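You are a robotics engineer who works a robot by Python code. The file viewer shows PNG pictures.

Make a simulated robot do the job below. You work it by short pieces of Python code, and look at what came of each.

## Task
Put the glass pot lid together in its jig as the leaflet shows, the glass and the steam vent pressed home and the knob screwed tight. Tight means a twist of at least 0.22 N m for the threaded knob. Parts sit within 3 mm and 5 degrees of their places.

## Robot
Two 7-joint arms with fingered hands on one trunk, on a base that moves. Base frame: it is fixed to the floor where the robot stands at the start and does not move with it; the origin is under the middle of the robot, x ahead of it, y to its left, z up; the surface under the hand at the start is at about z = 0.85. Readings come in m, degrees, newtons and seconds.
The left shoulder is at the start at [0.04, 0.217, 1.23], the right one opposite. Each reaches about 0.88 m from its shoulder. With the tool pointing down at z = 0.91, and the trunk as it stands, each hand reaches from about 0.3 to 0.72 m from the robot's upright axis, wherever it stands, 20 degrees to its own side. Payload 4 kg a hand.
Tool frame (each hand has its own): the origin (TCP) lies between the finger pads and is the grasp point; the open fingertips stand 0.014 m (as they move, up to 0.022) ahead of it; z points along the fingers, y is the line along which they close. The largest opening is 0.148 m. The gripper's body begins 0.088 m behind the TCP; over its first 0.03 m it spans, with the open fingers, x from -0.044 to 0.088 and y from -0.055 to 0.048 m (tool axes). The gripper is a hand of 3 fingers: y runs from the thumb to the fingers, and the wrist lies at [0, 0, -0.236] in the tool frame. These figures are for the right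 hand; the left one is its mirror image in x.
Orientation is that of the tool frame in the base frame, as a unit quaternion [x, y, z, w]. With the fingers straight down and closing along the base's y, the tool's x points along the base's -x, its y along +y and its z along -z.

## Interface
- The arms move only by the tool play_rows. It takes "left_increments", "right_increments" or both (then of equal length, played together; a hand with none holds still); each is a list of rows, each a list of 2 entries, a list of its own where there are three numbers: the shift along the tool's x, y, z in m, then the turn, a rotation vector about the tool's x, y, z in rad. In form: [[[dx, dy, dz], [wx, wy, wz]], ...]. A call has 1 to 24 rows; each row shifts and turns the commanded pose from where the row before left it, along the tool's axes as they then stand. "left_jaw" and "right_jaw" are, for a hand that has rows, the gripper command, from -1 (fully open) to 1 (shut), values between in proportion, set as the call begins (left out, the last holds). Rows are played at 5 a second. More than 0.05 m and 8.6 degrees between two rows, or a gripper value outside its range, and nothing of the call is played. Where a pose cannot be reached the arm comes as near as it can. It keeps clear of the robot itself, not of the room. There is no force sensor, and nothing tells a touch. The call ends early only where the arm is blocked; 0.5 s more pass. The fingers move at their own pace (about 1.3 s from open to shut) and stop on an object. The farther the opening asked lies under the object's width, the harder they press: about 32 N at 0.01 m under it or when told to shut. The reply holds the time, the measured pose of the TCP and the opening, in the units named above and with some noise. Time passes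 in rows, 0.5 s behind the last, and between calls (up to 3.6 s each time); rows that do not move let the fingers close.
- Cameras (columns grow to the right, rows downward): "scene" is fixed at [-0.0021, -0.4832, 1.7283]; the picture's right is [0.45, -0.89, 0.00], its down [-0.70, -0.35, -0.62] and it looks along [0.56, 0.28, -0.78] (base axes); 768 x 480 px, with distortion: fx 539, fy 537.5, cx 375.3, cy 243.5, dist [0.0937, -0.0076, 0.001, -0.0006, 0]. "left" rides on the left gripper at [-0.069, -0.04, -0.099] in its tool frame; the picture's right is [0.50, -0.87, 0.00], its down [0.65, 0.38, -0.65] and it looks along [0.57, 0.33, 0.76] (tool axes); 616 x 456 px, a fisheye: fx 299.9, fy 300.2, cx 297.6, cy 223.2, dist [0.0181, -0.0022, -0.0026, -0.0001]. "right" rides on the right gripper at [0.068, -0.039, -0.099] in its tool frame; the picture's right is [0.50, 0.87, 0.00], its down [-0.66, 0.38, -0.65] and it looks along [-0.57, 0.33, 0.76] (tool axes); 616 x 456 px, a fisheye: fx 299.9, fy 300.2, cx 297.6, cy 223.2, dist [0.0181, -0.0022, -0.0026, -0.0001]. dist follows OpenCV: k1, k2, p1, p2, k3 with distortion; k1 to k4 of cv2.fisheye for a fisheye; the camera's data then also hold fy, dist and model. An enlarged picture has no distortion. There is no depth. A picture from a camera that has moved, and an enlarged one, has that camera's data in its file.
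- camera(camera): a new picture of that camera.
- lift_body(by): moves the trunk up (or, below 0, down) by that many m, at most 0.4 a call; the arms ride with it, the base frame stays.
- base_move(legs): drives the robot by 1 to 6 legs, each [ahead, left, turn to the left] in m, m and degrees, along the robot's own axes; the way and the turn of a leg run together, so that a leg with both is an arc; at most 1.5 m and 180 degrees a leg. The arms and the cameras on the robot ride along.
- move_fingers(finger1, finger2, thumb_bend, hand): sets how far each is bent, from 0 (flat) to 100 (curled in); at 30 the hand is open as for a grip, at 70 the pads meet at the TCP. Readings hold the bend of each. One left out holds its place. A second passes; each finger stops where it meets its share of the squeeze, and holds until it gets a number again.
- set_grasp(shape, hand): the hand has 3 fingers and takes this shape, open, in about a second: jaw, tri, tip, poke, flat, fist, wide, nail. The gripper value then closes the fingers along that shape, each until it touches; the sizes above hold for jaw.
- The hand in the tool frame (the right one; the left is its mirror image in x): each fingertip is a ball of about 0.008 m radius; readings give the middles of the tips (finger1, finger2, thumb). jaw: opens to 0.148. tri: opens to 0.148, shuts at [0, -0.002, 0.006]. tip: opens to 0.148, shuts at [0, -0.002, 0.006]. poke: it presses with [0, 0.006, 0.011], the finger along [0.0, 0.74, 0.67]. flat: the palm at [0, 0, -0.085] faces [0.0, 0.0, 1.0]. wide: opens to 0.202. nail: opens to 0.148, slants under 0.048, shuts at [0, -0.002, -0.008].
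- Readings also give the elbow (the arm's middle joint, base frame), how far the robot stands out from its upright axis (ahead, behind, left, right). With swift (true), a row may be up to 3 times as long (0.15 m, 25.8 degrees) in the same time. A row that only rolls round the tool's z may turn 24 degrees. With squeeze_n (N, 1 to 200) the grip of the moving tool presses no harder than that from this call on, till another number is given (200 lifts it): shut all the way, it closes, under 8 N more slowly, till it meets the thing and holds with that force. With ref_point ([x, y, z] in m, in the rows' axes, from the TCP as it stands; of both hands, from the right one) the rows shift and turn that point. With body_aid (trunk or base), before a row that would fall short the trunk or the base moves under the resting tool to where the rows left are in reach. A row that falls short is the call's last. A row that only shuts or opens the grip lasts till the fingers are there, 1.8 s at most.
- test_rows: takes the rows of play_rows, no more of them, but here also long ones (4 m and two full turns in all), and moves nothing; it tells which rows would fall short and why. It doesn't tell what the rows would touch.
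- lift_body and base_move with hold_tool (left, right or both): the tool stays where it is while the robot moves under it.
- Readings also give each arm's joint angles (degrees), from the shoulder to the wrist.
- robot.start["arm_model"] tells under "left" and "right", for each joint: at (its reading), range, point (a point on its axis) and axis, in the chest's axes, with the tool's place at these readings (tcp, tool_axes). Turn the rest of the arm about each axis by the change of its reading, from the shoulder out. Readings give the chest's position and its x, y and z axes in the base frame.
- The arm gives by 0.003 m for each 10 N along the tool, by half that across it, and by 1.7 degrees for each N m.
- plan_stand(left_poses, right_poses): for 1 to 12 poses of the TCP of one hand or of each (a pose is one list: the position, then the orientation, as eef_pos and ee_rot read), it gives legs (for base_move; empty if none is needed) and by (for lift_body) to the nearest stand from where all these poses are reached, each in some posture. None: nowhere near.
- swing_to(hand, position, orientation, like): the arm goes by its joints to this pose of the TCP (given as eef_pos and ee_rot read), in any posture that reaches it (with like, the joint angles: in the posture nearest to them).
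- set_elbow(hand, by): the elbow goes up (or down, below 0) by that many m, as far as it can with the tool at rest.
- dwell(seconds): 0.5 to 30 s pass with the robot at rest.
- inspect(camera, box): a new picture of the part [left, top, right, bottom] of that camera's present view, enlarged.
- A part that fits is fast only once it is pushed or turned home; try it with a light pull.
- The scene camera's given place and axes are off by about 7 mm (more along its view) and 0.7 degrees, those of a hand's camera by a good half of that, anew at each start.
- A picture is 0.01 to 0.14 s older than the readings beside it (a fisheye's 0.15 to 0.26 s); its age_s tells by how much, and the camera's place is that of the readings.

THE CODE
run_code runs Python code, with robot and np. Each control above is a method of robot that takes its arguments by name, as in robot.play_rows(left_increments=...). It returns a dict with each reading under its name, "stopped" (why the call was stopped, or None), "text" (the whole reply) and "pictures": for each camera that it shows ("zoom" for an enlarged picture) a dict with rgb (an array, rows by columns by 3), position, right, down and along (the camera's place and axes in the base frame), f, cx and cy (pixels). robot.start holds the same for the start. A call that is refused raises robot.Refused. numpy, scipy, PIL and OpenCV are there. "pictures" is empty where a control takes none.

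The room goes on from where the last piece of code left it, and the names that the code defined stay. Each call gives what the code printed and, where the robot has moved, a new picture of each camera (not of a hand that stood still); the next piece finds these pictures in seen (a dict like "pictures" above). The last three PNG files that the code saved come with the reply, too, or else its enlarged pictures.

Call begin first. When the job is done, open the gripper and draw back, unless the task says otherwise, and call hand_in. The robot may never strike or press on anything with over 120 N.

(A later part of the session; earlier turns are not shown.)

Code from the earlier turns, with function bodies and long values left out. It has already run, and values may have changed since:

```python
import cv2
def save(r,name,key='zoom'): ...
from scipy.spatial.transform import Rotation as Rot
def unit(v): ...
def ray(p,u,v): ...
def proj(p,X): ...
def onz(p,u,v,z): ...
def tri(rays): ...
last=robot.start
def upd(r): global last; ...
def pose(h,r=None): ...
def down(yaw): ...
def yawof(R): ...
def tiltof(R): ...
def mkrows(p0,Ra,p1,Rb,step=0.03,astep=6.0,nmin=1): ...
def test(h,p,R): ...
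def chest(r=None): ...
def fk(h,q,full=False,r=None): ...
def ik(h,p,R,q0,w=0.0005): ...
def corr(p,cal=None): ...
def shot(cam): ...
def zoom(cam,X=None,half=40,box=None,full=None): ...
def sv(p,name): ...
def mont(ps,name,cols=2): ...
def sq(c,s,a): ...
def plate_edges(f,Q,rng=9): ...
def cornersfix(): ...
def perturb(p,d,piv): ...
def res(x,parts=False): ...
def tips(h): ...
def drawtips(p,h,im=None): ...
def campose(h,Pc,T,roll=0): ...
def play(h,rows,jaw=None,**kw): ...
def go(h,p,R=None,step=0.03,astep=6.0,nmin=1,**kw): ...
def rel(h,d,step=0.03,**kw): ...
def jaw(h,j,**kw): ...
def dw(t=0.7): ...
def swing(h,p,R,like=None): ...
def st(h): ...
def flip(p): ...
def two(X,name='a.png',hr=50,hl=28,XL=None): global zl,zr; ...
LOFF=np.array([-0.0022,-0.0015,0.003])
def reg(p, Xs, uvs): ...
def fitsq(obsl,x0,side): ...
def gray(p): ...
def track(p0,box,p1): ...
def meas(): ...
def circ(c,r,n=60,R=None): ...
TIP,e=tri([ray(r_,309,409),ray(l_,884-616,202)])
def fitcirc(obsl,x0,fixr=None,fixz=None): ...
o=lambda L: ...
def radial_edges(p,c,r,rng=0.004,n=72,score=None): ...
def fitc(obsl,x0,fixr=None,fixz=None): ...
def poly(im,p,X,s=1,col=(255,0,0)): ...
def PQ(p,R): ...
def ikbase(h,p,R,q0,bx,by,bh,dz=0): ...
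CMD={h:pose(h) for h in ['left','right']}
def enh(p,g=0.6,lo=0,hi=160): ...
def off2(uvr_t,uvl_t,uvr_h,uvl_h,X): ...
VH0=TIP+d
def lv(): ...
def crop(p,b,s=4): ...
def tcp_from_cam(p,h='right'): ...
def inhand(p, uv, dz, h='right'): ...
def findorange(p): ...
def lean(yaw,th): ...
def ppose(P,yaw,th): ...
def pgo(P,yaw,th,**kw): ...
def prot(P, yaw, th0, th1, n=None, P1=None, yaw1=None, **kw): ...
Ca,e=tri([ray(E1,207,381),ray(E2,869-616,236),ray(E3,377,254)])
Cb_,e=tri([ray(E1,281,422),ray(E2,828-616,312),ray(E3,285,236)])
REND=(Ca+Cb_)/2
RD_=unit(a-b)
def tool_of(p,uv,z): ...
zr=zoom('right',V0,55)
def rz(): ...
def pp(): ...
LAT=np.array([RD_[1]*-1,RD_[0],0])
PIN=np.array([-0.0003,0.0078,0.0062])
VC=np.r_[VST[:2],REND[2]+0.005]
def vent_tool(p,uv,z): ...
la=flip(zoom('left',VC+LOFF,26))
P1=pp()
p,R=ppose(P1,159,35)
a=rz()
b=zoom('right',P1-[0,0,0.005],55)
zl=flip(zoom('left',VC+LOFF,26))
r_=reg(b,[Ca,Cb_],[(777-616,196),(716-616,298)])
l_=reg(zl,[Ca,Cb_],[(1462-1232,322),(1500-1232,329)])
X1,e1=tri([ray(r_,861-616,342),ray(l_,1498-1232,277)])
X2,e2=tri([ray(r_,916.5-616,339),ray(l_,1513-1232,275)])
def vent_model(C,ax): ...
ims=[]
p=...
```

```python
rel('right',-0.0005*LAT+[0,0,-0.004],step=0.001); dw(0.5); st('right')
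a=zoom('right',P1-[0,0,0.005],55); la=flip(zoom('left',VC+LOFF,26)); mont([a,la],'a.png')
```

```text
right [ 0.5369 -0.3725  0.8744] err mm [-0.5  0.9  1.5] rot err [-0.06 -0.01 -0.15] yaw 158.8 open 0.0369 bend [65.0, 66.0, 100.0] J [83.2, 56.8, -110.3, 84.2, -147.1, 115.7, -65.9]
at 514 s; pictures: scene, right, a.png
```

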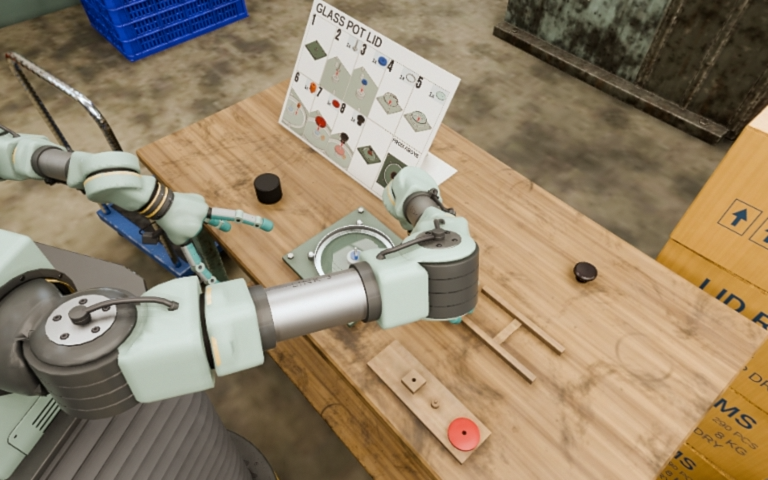

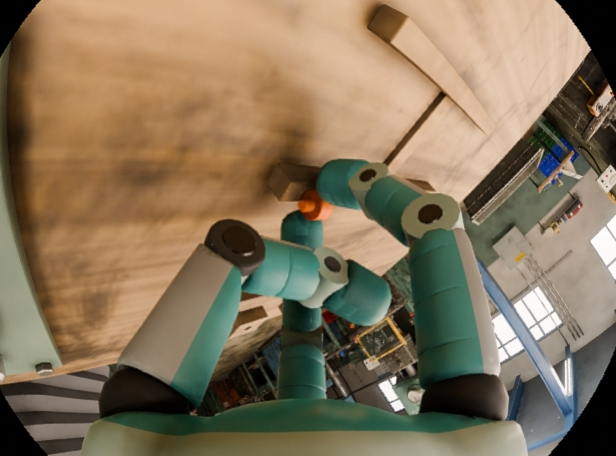

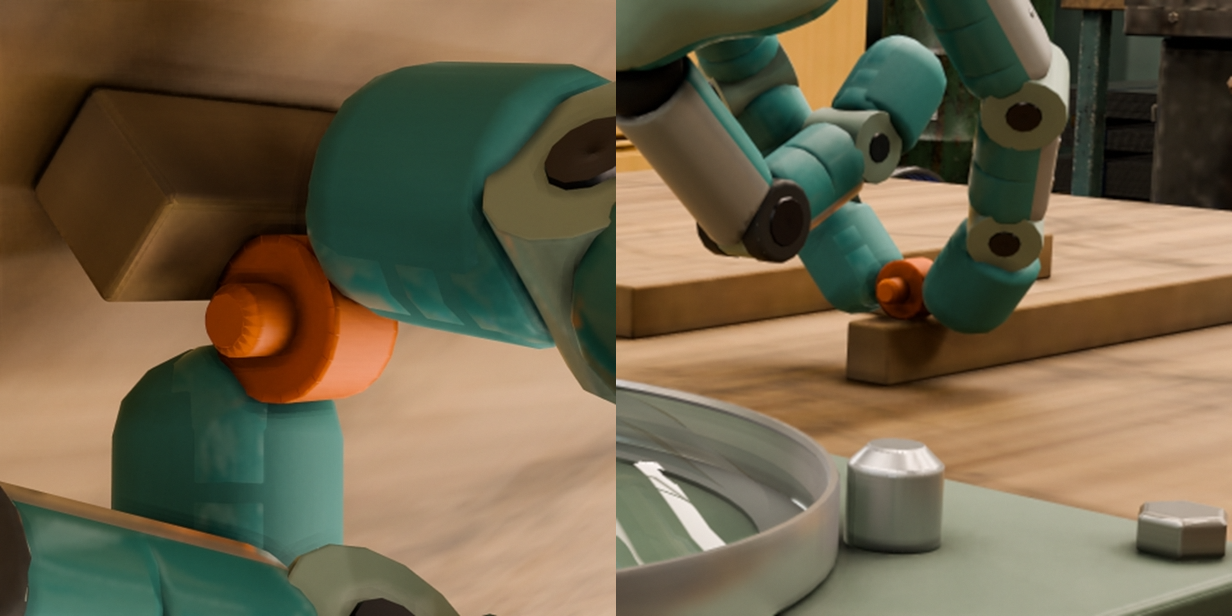

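```python
upd(robot.move_fingers(hand='right',finger1=63,finger2=63)); print(last['right_fingertips'])
a=zoom('right',P1-[0,0,0.005],55); la=flip(zoom('left',VC+LOFF,26)); mont([a,la],'a.png')
dw(2); print(last['right_fingertips'])
b=zoom('right',P1-[0,0,0.005],55); zl=flip(zoom('left',VC+LOFF,26)); mont([b,zl],'b.png')
```

```text
[[0.0199, 0.0106, 0.0068], [-0.018, 0.0101, 0.0076], [-0.0006, 0.0288, -0.0379]]
[[0.0199, 0.0106, 0.0068], [-0.0189, 0.0101, 0.0059], [-0.0006, 0.0288, -0.0379]]
at 518 s; pictures: scene, a.png, b.png
```

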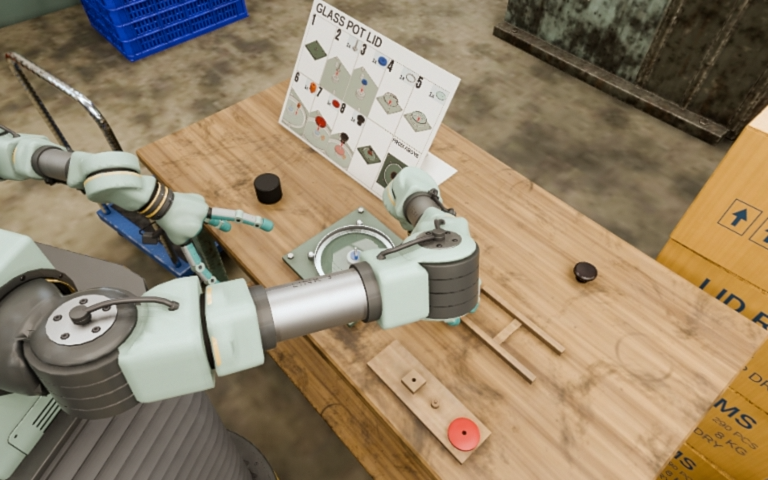

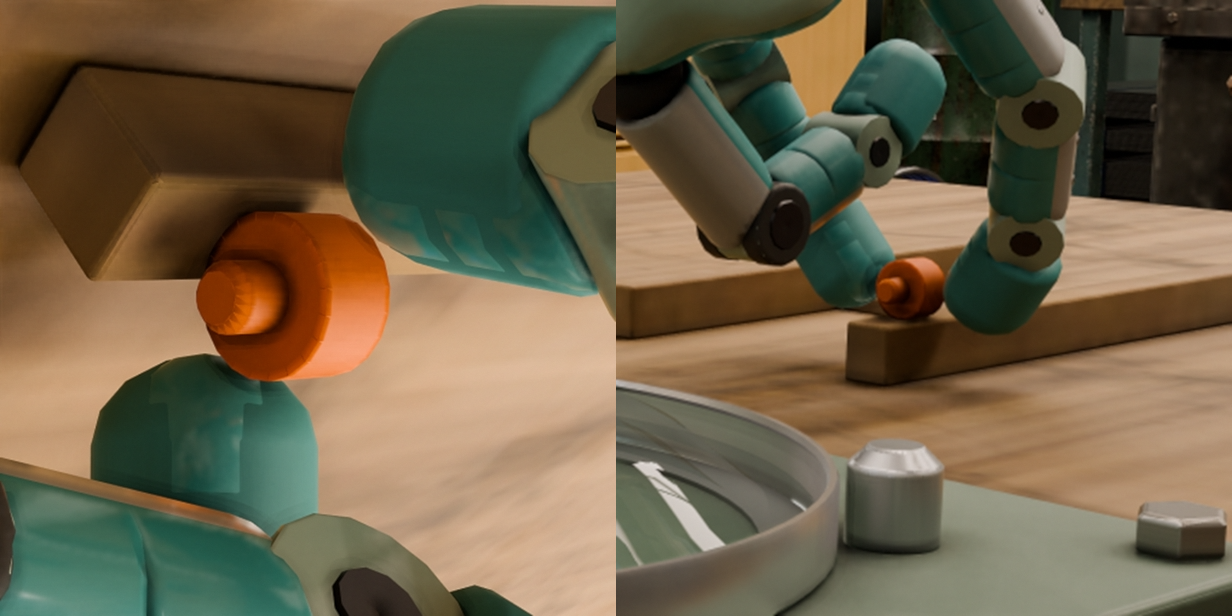

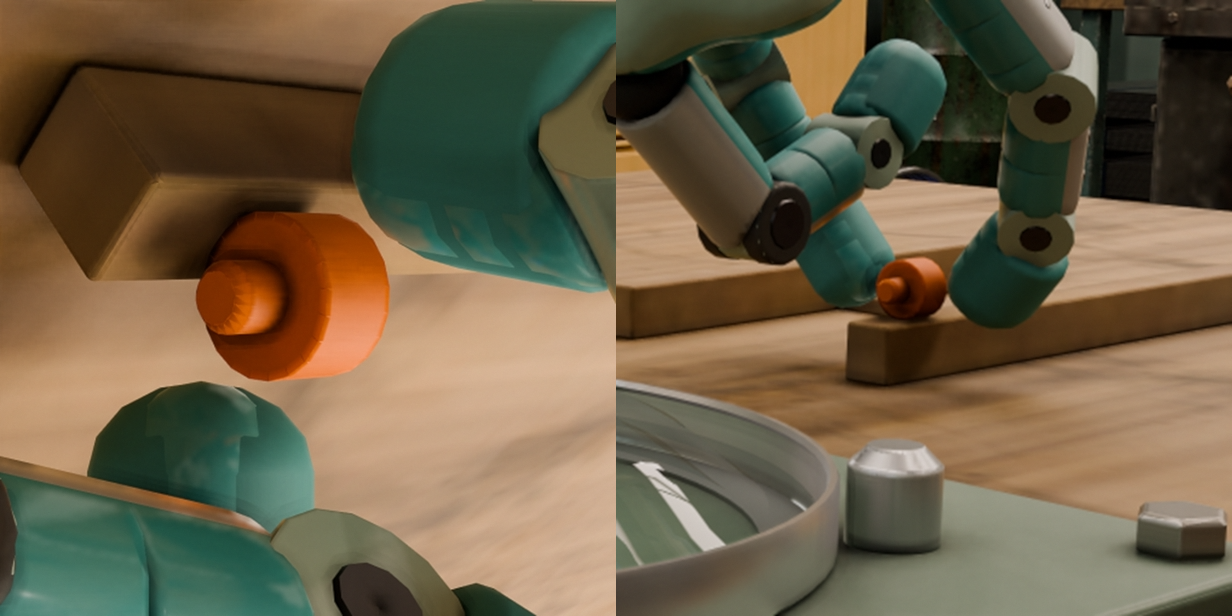

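```python
upd(robot.move_fingers(hand='right',finger1=62,finger2=62))
rel('right',[0,0,0.008],step=0.003); P1=pp()
prot(P1,159,35,-55,n=20); dw(0.5); st('right'); print(last['right_fingertips'],pp())
b=zoom('right',VC,55); zl=flip(zoom('left',VC+LOFF,26)); mont([b,zl],'b.png')
```

```text
right [ 0.5345 -0.3831  0.8908] err mm [0.9 0.1 0.5] rot err [ 0.26 -0.07  0.07] yaw 159.0 open 0.0361 bend [62.0, 62.0, 100.0] J [48.4, 78.1, -81.4, 54.7, -40.7, 83.9, -139.2]
[[0.0198, 0.0111, 0.0064], [-0.0199, 0.0118, 0.0055], [0.0, 0.0277, -0.0382]] [ 0.5336 -0.3826  0.8803]
at 525 s; pictures: scene, right, b.png
```

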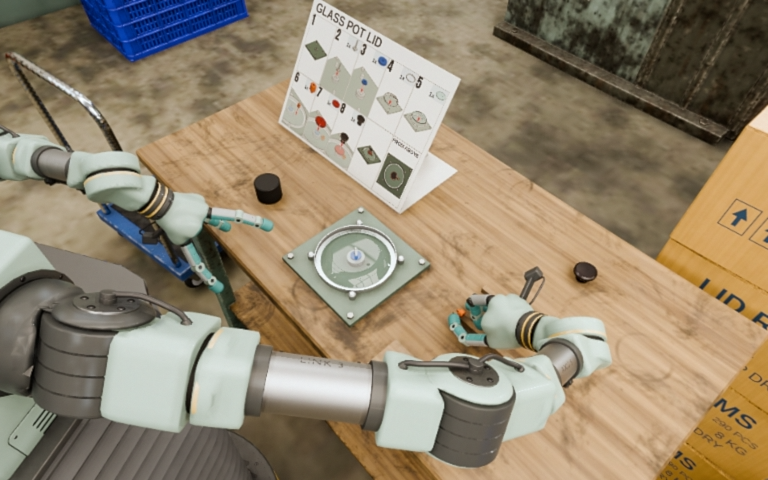

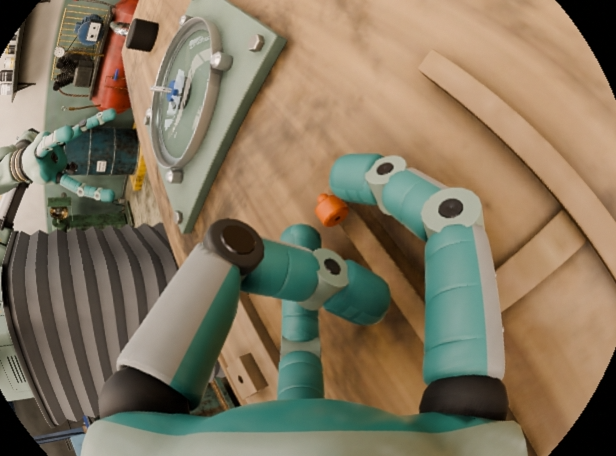

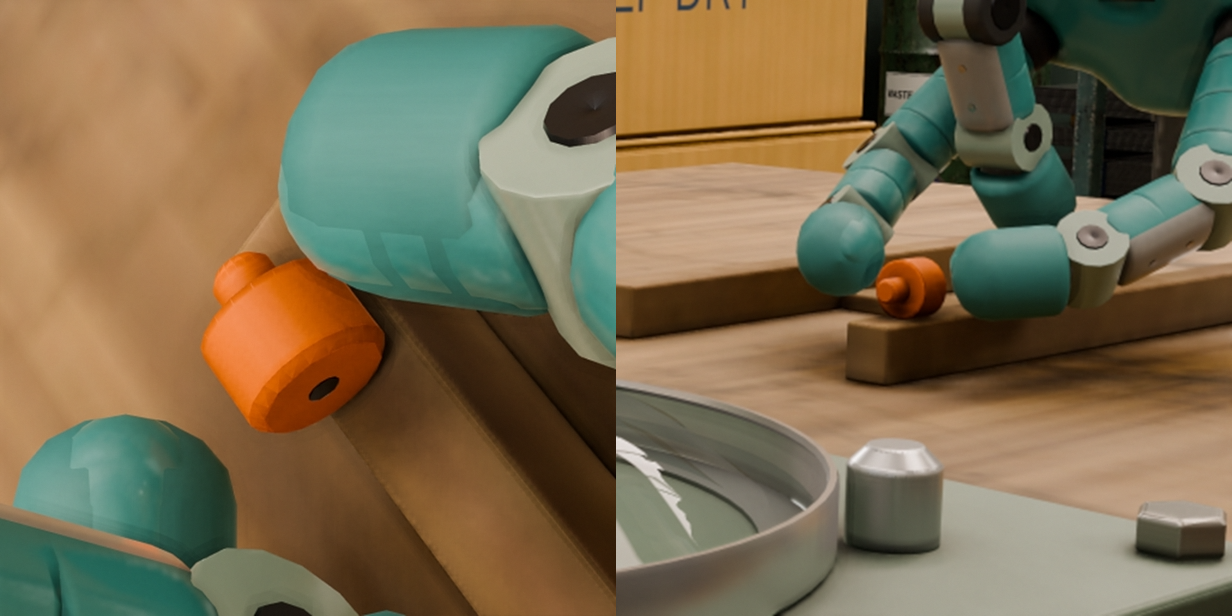

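```python
def topoff(b,uv):
    d=vent_tool(b,uv,REND[2]+0.007); e_=d-RD_*0.003-CMD['right'][1].apply(PIN); print('target - pinch',e_,'along',e_@RD_,'lat',e_@LAT); return e_
e_=topoff(b,(324,388))
upd(robot.move_fingers(hand='right',finger1=63,finger2=63))
rel('right',[e_[0],e_[1],-0.009],step=0.002); dw(0.5); st('right'); print(pp())
b=zoom('right',VC,55); zl=flip(zoom('left',VC+LOFF,26)); mont([b,zl],'b.png')
```

```text
target - pinch [-0.0025 -0.0031 -0.0105] along 0.003780815345114428 lat -0.0011958449800666309
right [ 0.5306 -0.3861  0.8813] err mm [-0.6  0.2  0. ] rot err [ 0.26 -0.07  0.07] yaw 159.0 open 0.0359 bend [63.0, 63.0, 100.0] J [47.0, 77.2, -81.5, 52.8, -39.9, 84.7, -141.2]
[ 0.5311 -0.3857  0.8713]
at 528 s; pictures: scene, right, b.png
```

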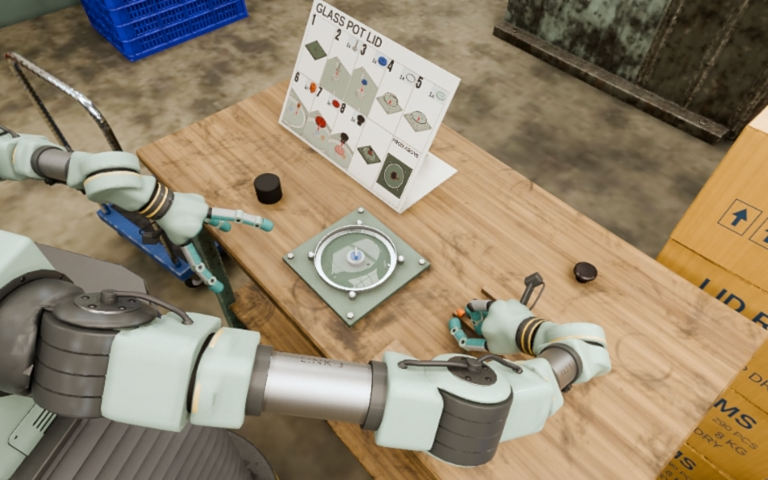

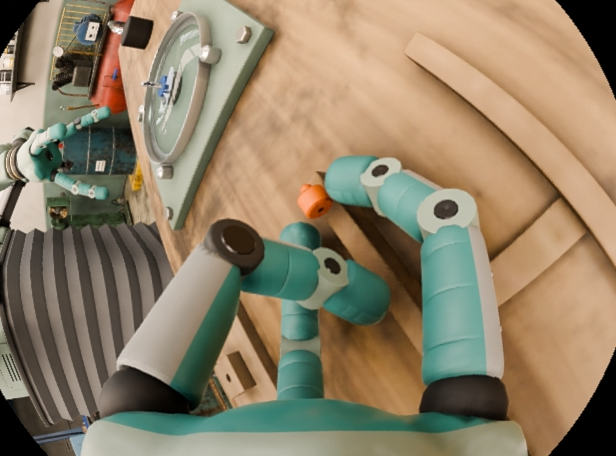

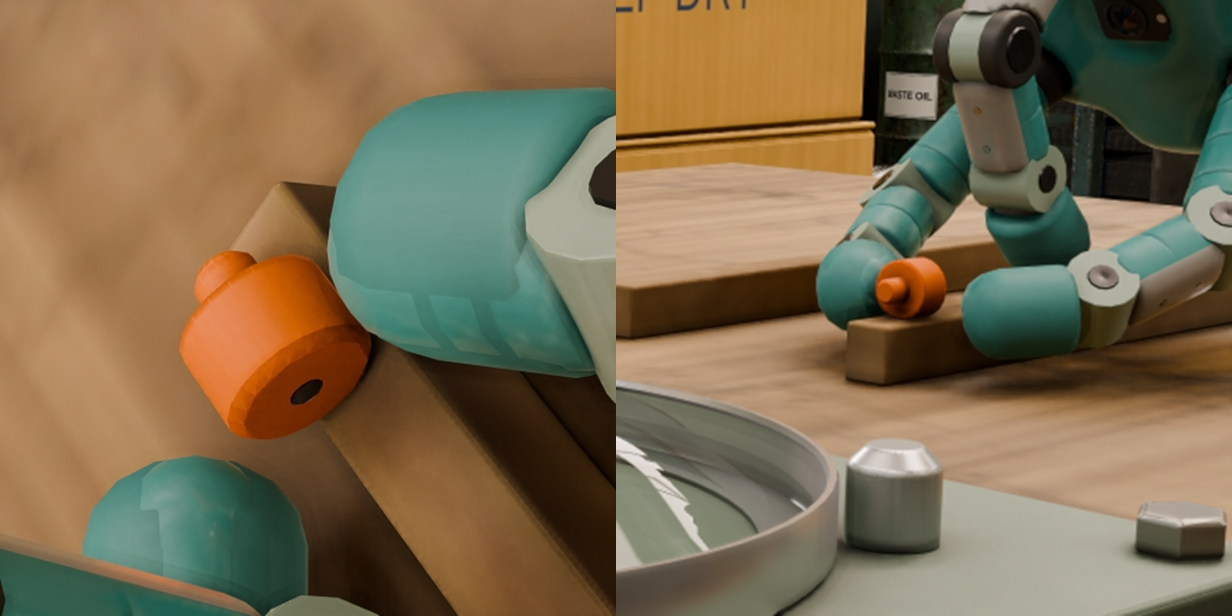

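```python
e_=topoff(b,(306,392))
r_=reg(b,[Ca],[(278,183)]); l_=reg(zl,[Ca,Cb_],[(1462-1232,322),(1500-1232,329)])
Xt=onz(r_,306,392,REND[2]+0.007); print('top face',(Xt-REND)@RD_,(Xt-REND)@LAT,proj(l_,Xt)+[616,0])
F1,e1=tri([ray(r_,442,238),ray(l_,859-616,286)]); F2,e2=tri([ray(r_,196,560),ray(l_,1005-616,311)])
for X,e in [(F1,e1),(F2,e2)]: print(e,'along',(X-REND)@RD_,'lat',(X-REND)@LAT,'h',X[2]-REND[2])
t=tcp_from_cam(r_)
for T in np.array(last['right_fingertips'])[:2]:
    X=t+CMD['right'][1].apply(T); print('model: along',(X-REND)@RD_,'lat',(X-REND)@LAT,'h',X[2]-REND[2],proj(l_,X)+[616,0],proj(r_,X))
```

```text
target - pinch [ 0.0004  0.0015 -0.0018] along -0.0015605196418801192 lat -0.00015883364961966388
top face 0.02019477544564197 -0.0005486380000507043 [923.4955 287.5027]
[0.0004, 0.0004] along 0.02001182266024929 lat 0.017888881628676988 h 0.005365684643271473
[0.0002, 0.0002] along 0.020617303474144016 lat -0.023376526898681905 h 0.004319844417620788
model: along 0.0198592455652616 lat 0.017610249733255635 h 0.007499002695500634 [861.4577 277.0399] [423.2748 233.0186]
model: along 0.020332805692767058 lat -0.01929009775249132 h 0.006262032107019699 [990.3514 299.9245] [202.3027 530.3524]
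at 528 s; pictures: none, as the robot has not moved
```

```python
rel('right',-RD_*0.001+LAT*0.0007+[0,0,-0.0003]); upd(robot.move_fingers(hand='right',finger1=68,finger2=68)); dw(1.5); st('right'); print(last['right_fingertips'])
a=rz(); la=flip(zoom('left',VC+LOFF,26))
rel('right',[0,0,0.004],step=0.002); dw(1); print(last['right_fingertips'])
b=rz(); zl=flip(zoom('left',VC+LOFF,26)); dw(3); c=rz(); mont([a,la],'a.png'); mont([b,c,zl],'b.png',3)
```

```text
right [ 0.5336 -0.3854  0.8815] err mm [1.4 0.3 0.5] rot err [ 0.26 -0.07  0.07] yaw 159.0 open 0.0366 bend [66.0, 65.0, 100.0] J [47.2, 77.1, -81.4, 52.7, -40.1, 84.6, -141.0]
[[0.0145, 0.0077, 0.0074], [-0.0138, 0.0074, 0.0077], [-0.0001, 0.0291, -0.0377]]
[[0.0145, 0.0077, 0.0074], [-0.0137, 0.0088, 0.0071], [-0.0001, 0.0291, -0.0377]]
at 536 s; pictures: scene, right, a.png, b.png
```

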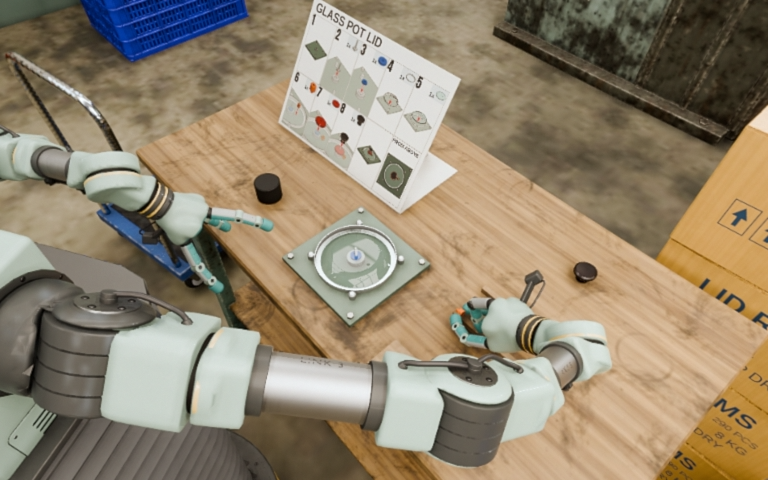

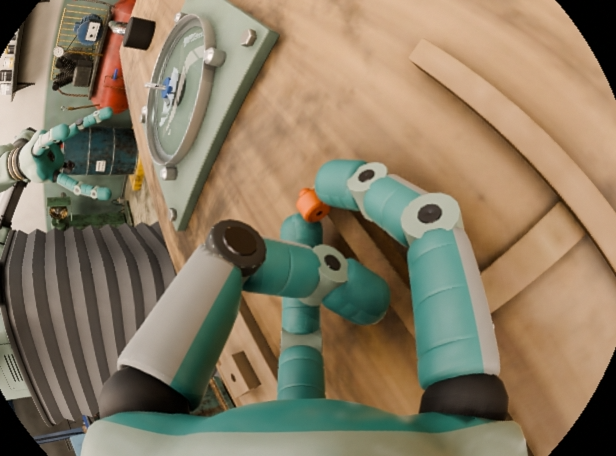

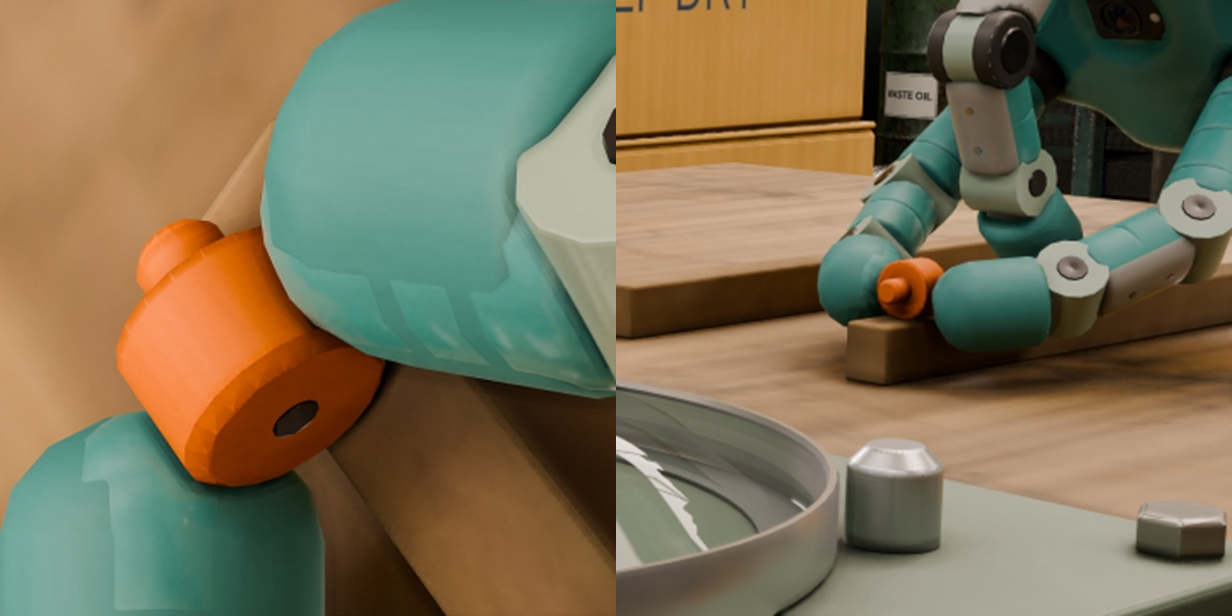

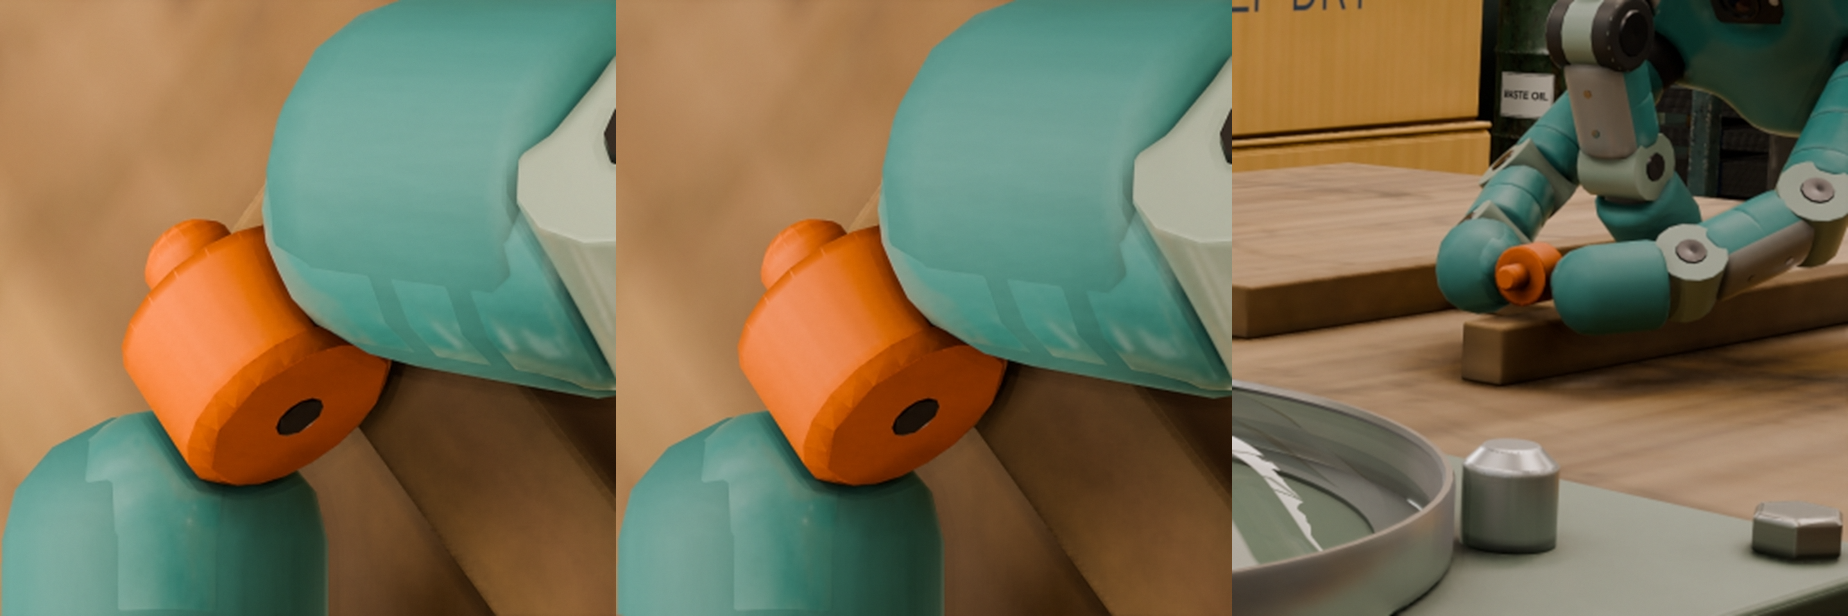

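```python
rel('right',[0,0,0.008],step=0.002); P1=pp()
prot(P1,159,-55,0,n=14); print(last['right_fingertips'])
P2=np.array([0.525,-0.325,0.885]); prot(P1,159,0,0,n=24,P1=P2,yaw1=60); print(last['right_fingertips']); prot(P2,60,0,0,n=14,yaw1=0); st('right'); a=rz()
p,R=ppose(P2,0,35); print(test('right',p,R))
prot(P2,0,0,35,n=10); dw(0.5); st('right'); print(last['right_fingertips'])
b=rz(); zl=flip(zoom('left',P2+LOFF,26)); mont([a,b,zl],'a.png',3)
```

```text
[[0.0145, 0.0077, 0.0074], [-0.0137, 0.0088, 0.0071], [-0.0001, 0.0274, -0.0389]]
[[0.0145, 0.0077, 0.0074], [-0.0137, 0.0088, 0.0071], [-0.0004, 0.0286, -0.0381]]
right [ 0.5253 -0.3339  0.8926] err mm [ 0.6 -1.1  1.4] rot err [0.11 0.11 0.11] yaw 0.1 open 0.0364 bend [65.0, 65.0, 100.0] J [63.9, 74.7, -75.6, 96.3, -127.0, 95.8, 92.1]
every row is in reach
right fingertips at the last pose, as now bent (base frame): [[0.511, -0.324, 0.884], [0.539, -0.323, 0.884], [0.525, -0.332, 0.933]]
right [ 0.5255 -0.3362  0.8861] err mm [ 0.8 -1.3  0.5] rot err [ 0.02 -0.25  0.04] yaw 0.2 open 0.0364 bend [65.0, 65.0, 100.0] J [51.2, 76.0, -67.7, 70.5, -82.4, 87.7, 56.1]
[[0.0145, 0.0077, 0.0074], [-0.0137, 0.0088, 0.0071], [0.0, 0.0297, -0.0381]]
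at 552 s; pictures: scene, right, a.png
```

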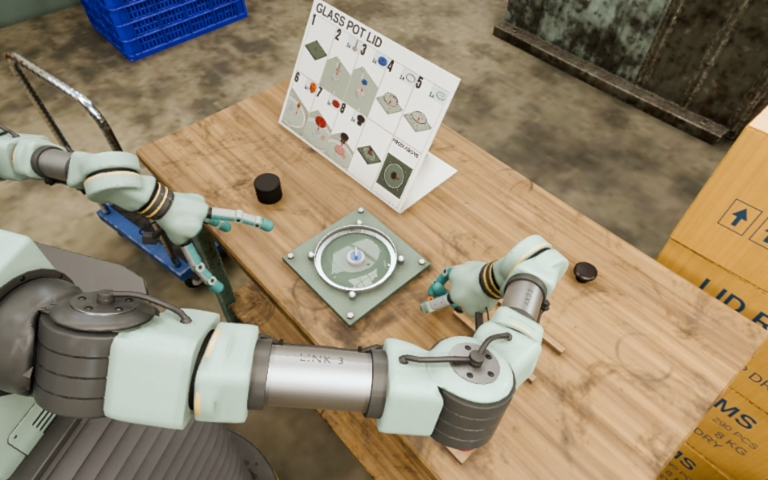

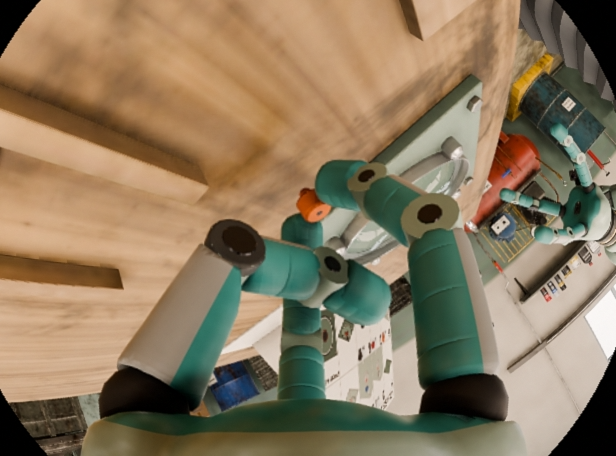

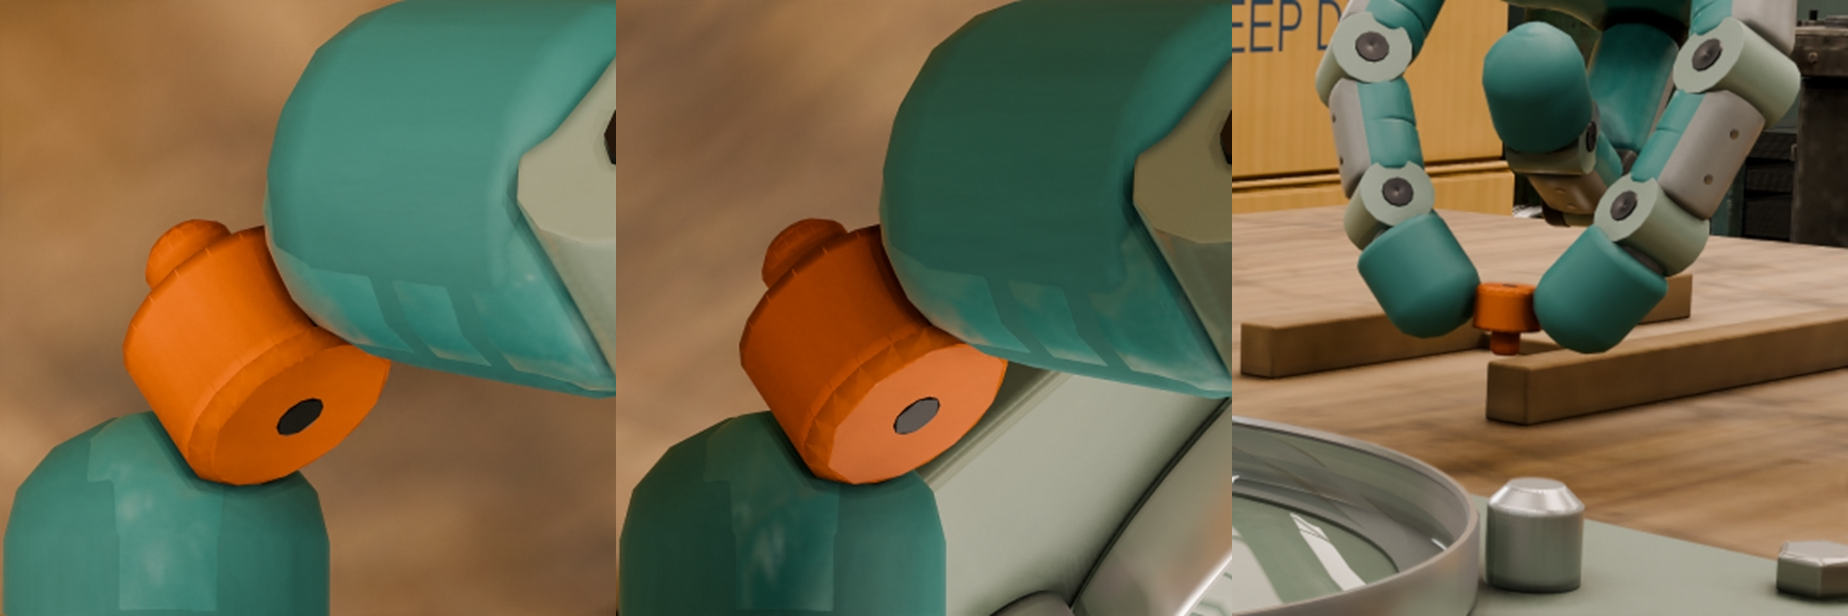

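```python
pgo([0.527,-0.30,0.905],0,35,step=0.008); pgo([VH0[0],VH0[1],0.905],0,35,step=0.01); pgo([VH0[0],VH0[1],0.901],0,35,step=0.002); dw(0.5); st('right'); print(last['right_fingertips'])
two(VH0+[0,0,0.008],hr=45,hl=26); print(proj(zr,VH0),proj(zl,VH0))
```

```text
right [ 0.5467 -0.1983  0.9036] err mm [ 0.3 -1.6  2. ] rot err [ 0.02 -0.25  0.04] yaw 0.2 open 0.0362 bend [65.0, 65.0, 100.0] J [55.8, 69.8, -68.2, 89.0, -89.1, 76.9, 85.2]
[[0.0145, 0.0077, 0.0074], [-0.0137, 0.0088, 0.0071], [-0.001, 0.0282, -0.0387]]
[250.4545 240.3749] [284.7583 373.6028]
at 558 s; pictures: scene, right, a.png
```

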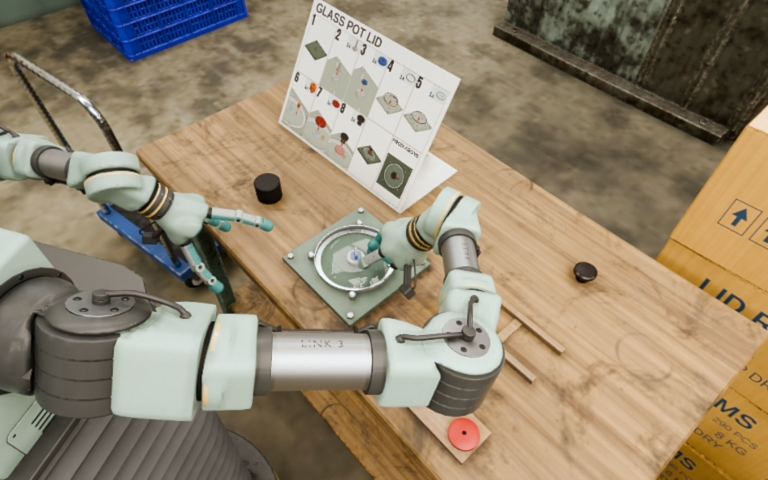

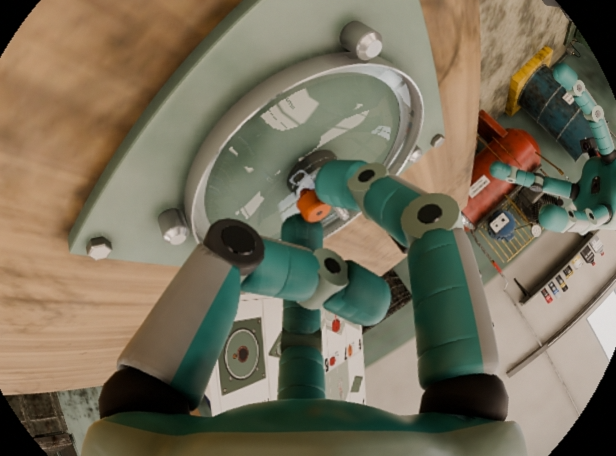

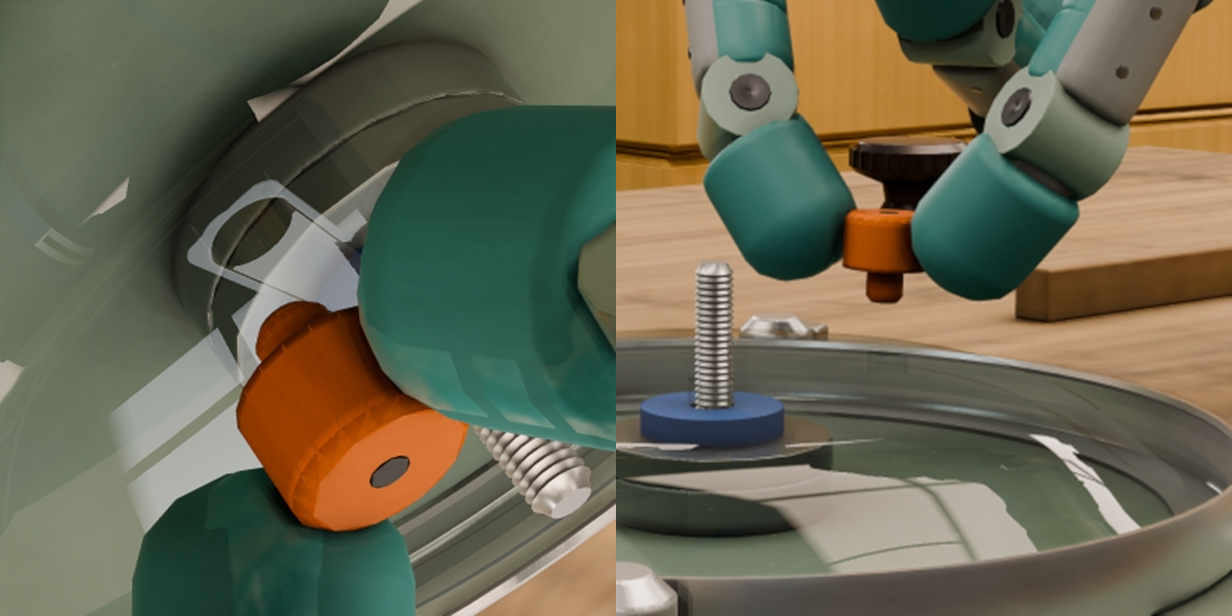

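```python
dT=off2((252,232),(887,353),(391,471),(888,212),VH0)
dS=off2((252,232),(887,353),(291,333),(884,300),VH0)
print(dT-dS)
r_=reg(zr,[VH0],[(252,232)]); l_=reg(zl,[VH0],[(887-616,353)])
ims=[]
for p in [r_,l_]:
    im=p['rgb'].copy(); ax=unit(dS-dT)
    for c in vent_model(VH0+dT+ax*0.009,ax): poly(im,p,c,1,(0,0,255))
    poly(im,p,circ(VH0,0.0035),1,(255,0,0)); poly(im,p,circ(TIP,0.002),1,(255,0,0))
    ims.append(im)
mont([ims[0],cv2.resize(ims[1][190:395,170:375],None,fx=3,fy=3)],'a.png')
```

```text
offset mm [ 1.07 -1.95 23.06] [0.0001, 0.0001]
offset mm [ 1.47 -1.23  8.77] [0.0003, 0.0003]
[-0.0004 -0.0007  0.0143]
at 558 s; pictures: a.png
```

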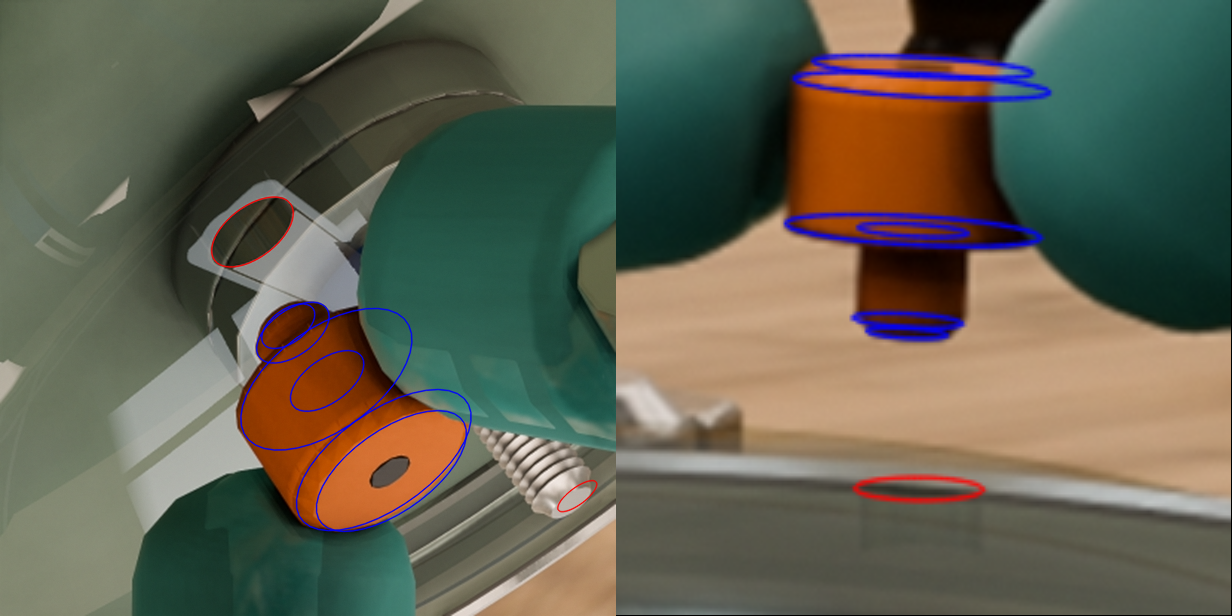

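```python
zr0,zl0=zr,zl
rel('right',[-0.0013,0.0013,-0.0065],step=0.002); dw(0.5); st('right')
two(VH0+[0,0,0.008],hr=45,hl=26); print(proj(zr,VH0),proj(zl,VH0))
```

```text
right [ 0.547  -0.1959  0.8961] err mm [ 1.9 -0.5  1. ] rot err [ 0.02 -0.25  0.04] yaw 0.2 open 0.0365 bend [65.0, 65.0, 100.0] J [55.0, 69.3, -68.3, 88.9, -89.1, 75.8, 85.4]
[245.3693 234.3425] [284.7891 373.6296]
at 560 s; pictures: scene, right, a.png
```

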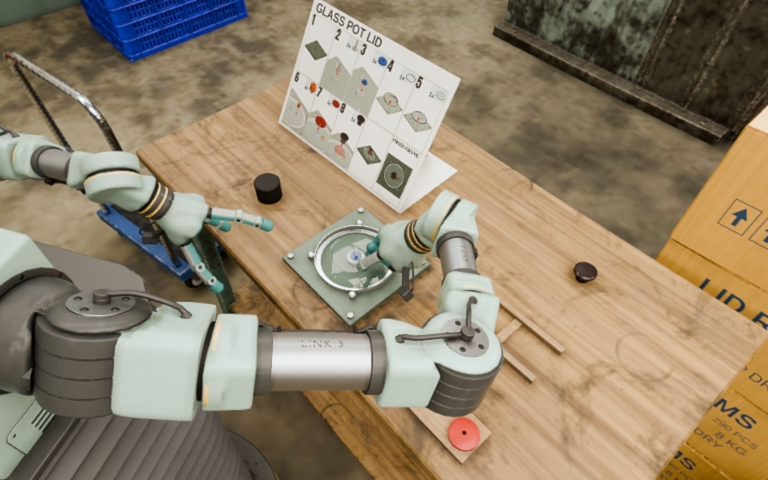

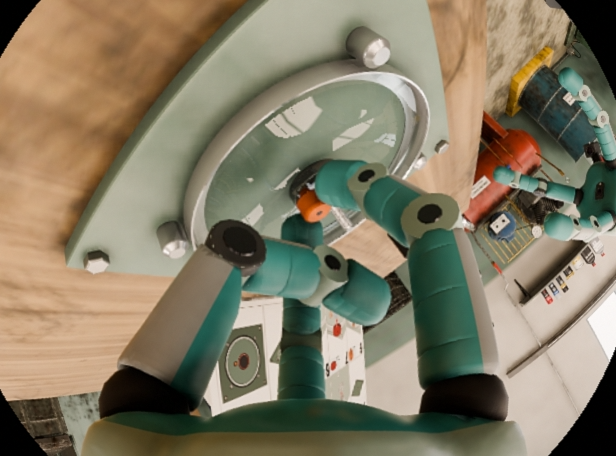

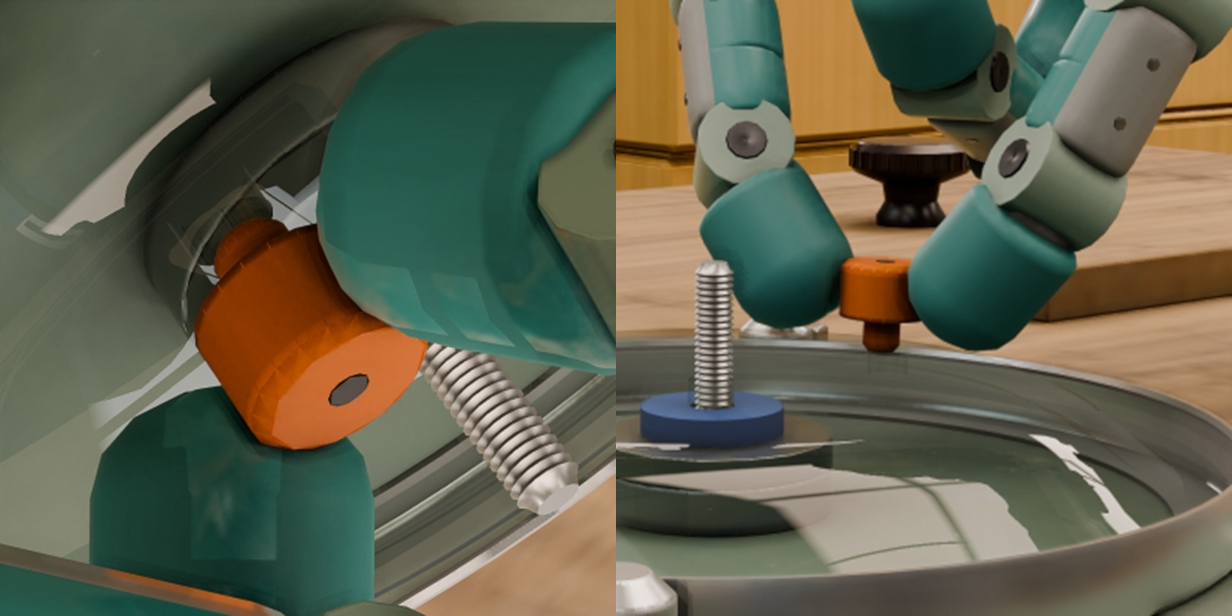

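```python
r0=reg(zr0,[VH0],[(252,232)]); l0=reg(zl0,[VH0],[(887.5-616,353)])
TIP2,e=tri([ray(r0,572,502),ray(l0,714-616,265)]); print(TIP2-TIP,e)
r1=reg(zr,[TIP2],[(563,499)]); print(proj(r1,VH0))
sv(cv2.resize(enh({'rgb':zr['rgb'][160:314,160:314]},0.8,10,130),None,fx=4,fy=4,interpolation=cv2.INTER_CUBIC),'b.png')
zr1,zl1=zr,zl
def vmeas():
    two(VH0+[0,0,0.008],hr=45,hl=26)
    ds,s1=track(zr1,(500,440,590,525),zr); dv,s2=track(zr1,(215,300,400,430),zr)
    ls,s3=track(zl1,(72,290,125,400),zl); lv_,s4=track(zl1,(228,256,292,335),zl)
    r_=reg(zr,[TIP2],[np.array((563,499))+ds]); l_=reg(zl,[VH0],[np.array((887.5-616,353))+ls])
    X,e=tri([ray(r_,*(np.array((248,250))+dv)),ray(l_,*(np.array((881-616,350))+lv_))]); print('stem off mm',((X-VH0)*1000).round(2),e,(s1,s2,s3,s4)); return X-VH0
d=vmeas()
```

```text
[ 0.0004 -0.0003  0.    ] [0.0002, 0.0002]
[233.3027 233.556 ]
stem off mm [0.64 1.33 0.8 ] [0.0002, 0.0002] (1.0, 1.0, 1.0, 1.0)
at 560 s; pictures: b.png, a.png
```

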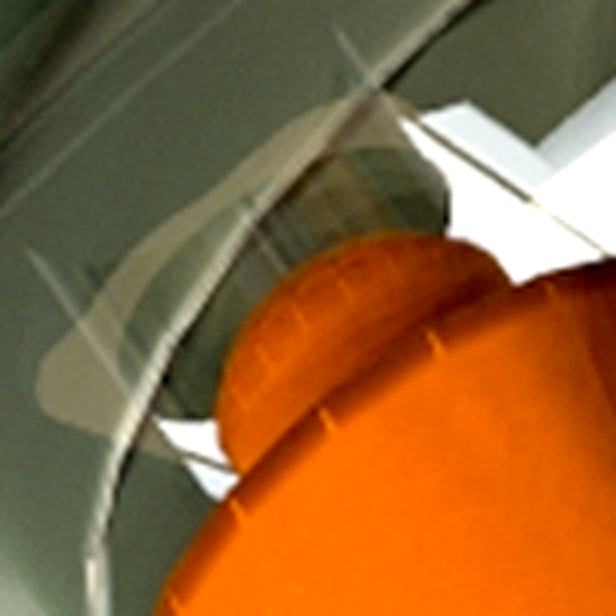

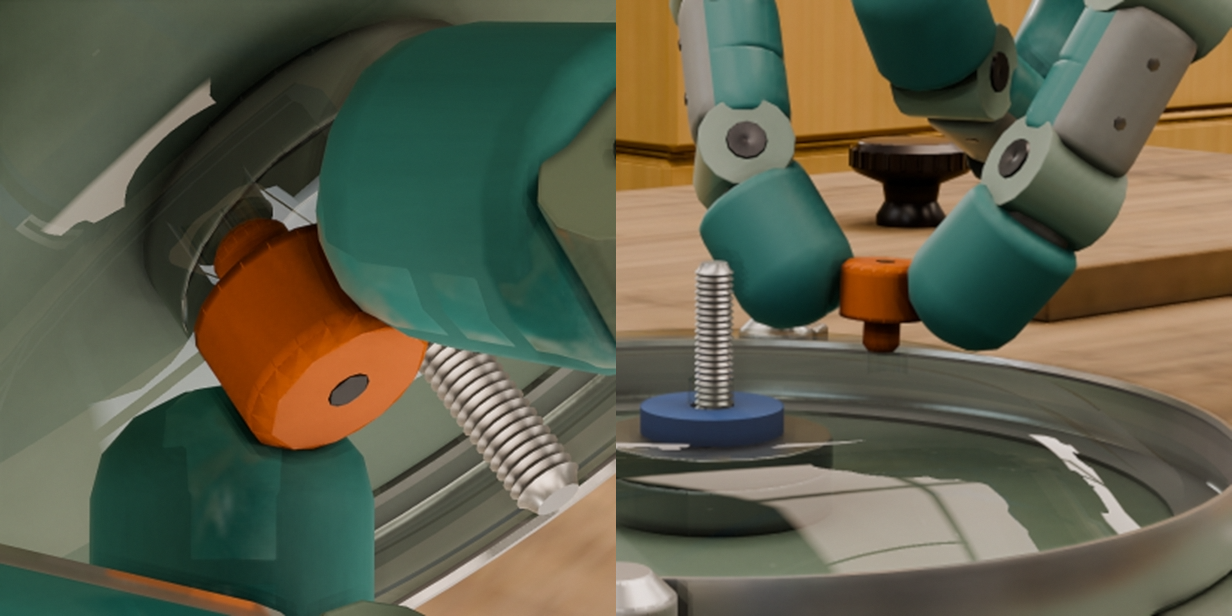

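```python
for i in range(6):
    if np.linalg.norm(d[:2])<0.0004: break
    rel('right',np.r_[-0.65*d[:2],0.5*(0.0007-d[2])]); dw(0.5); d=vmeas()
if np.linalg.norm(d[:2])<0.0006:
    rel('right',np.r_[-0.5*d[:2],-d[2]-0.0014],step=0.0007); dw(0.5); st('right'); d=vmeas()
```

```text
stem off mm [-0.28  0.16  1.18] [0.0001, 0.0001] (0.99, 0.99, 0.94, 1.0)
right [ 0.546  -0.1971  0.893 ] err mm [ 1.2 -0.8  0.5] rot err [ 0.02 -0.4   0.12] yaw 0.4 open 0.0365 bend [65.0, 65.0, 100.0] J [54.6, 69.4, -68.3, 88.7, -88.8, 75.6, 84.9]
stem off mm [ 0.1  -0.15 -1.36] [0.0001, 0.0001] (0.87, 0.96, 0.96, 0.95)
at 563 s; pictures: scene, a.png
```

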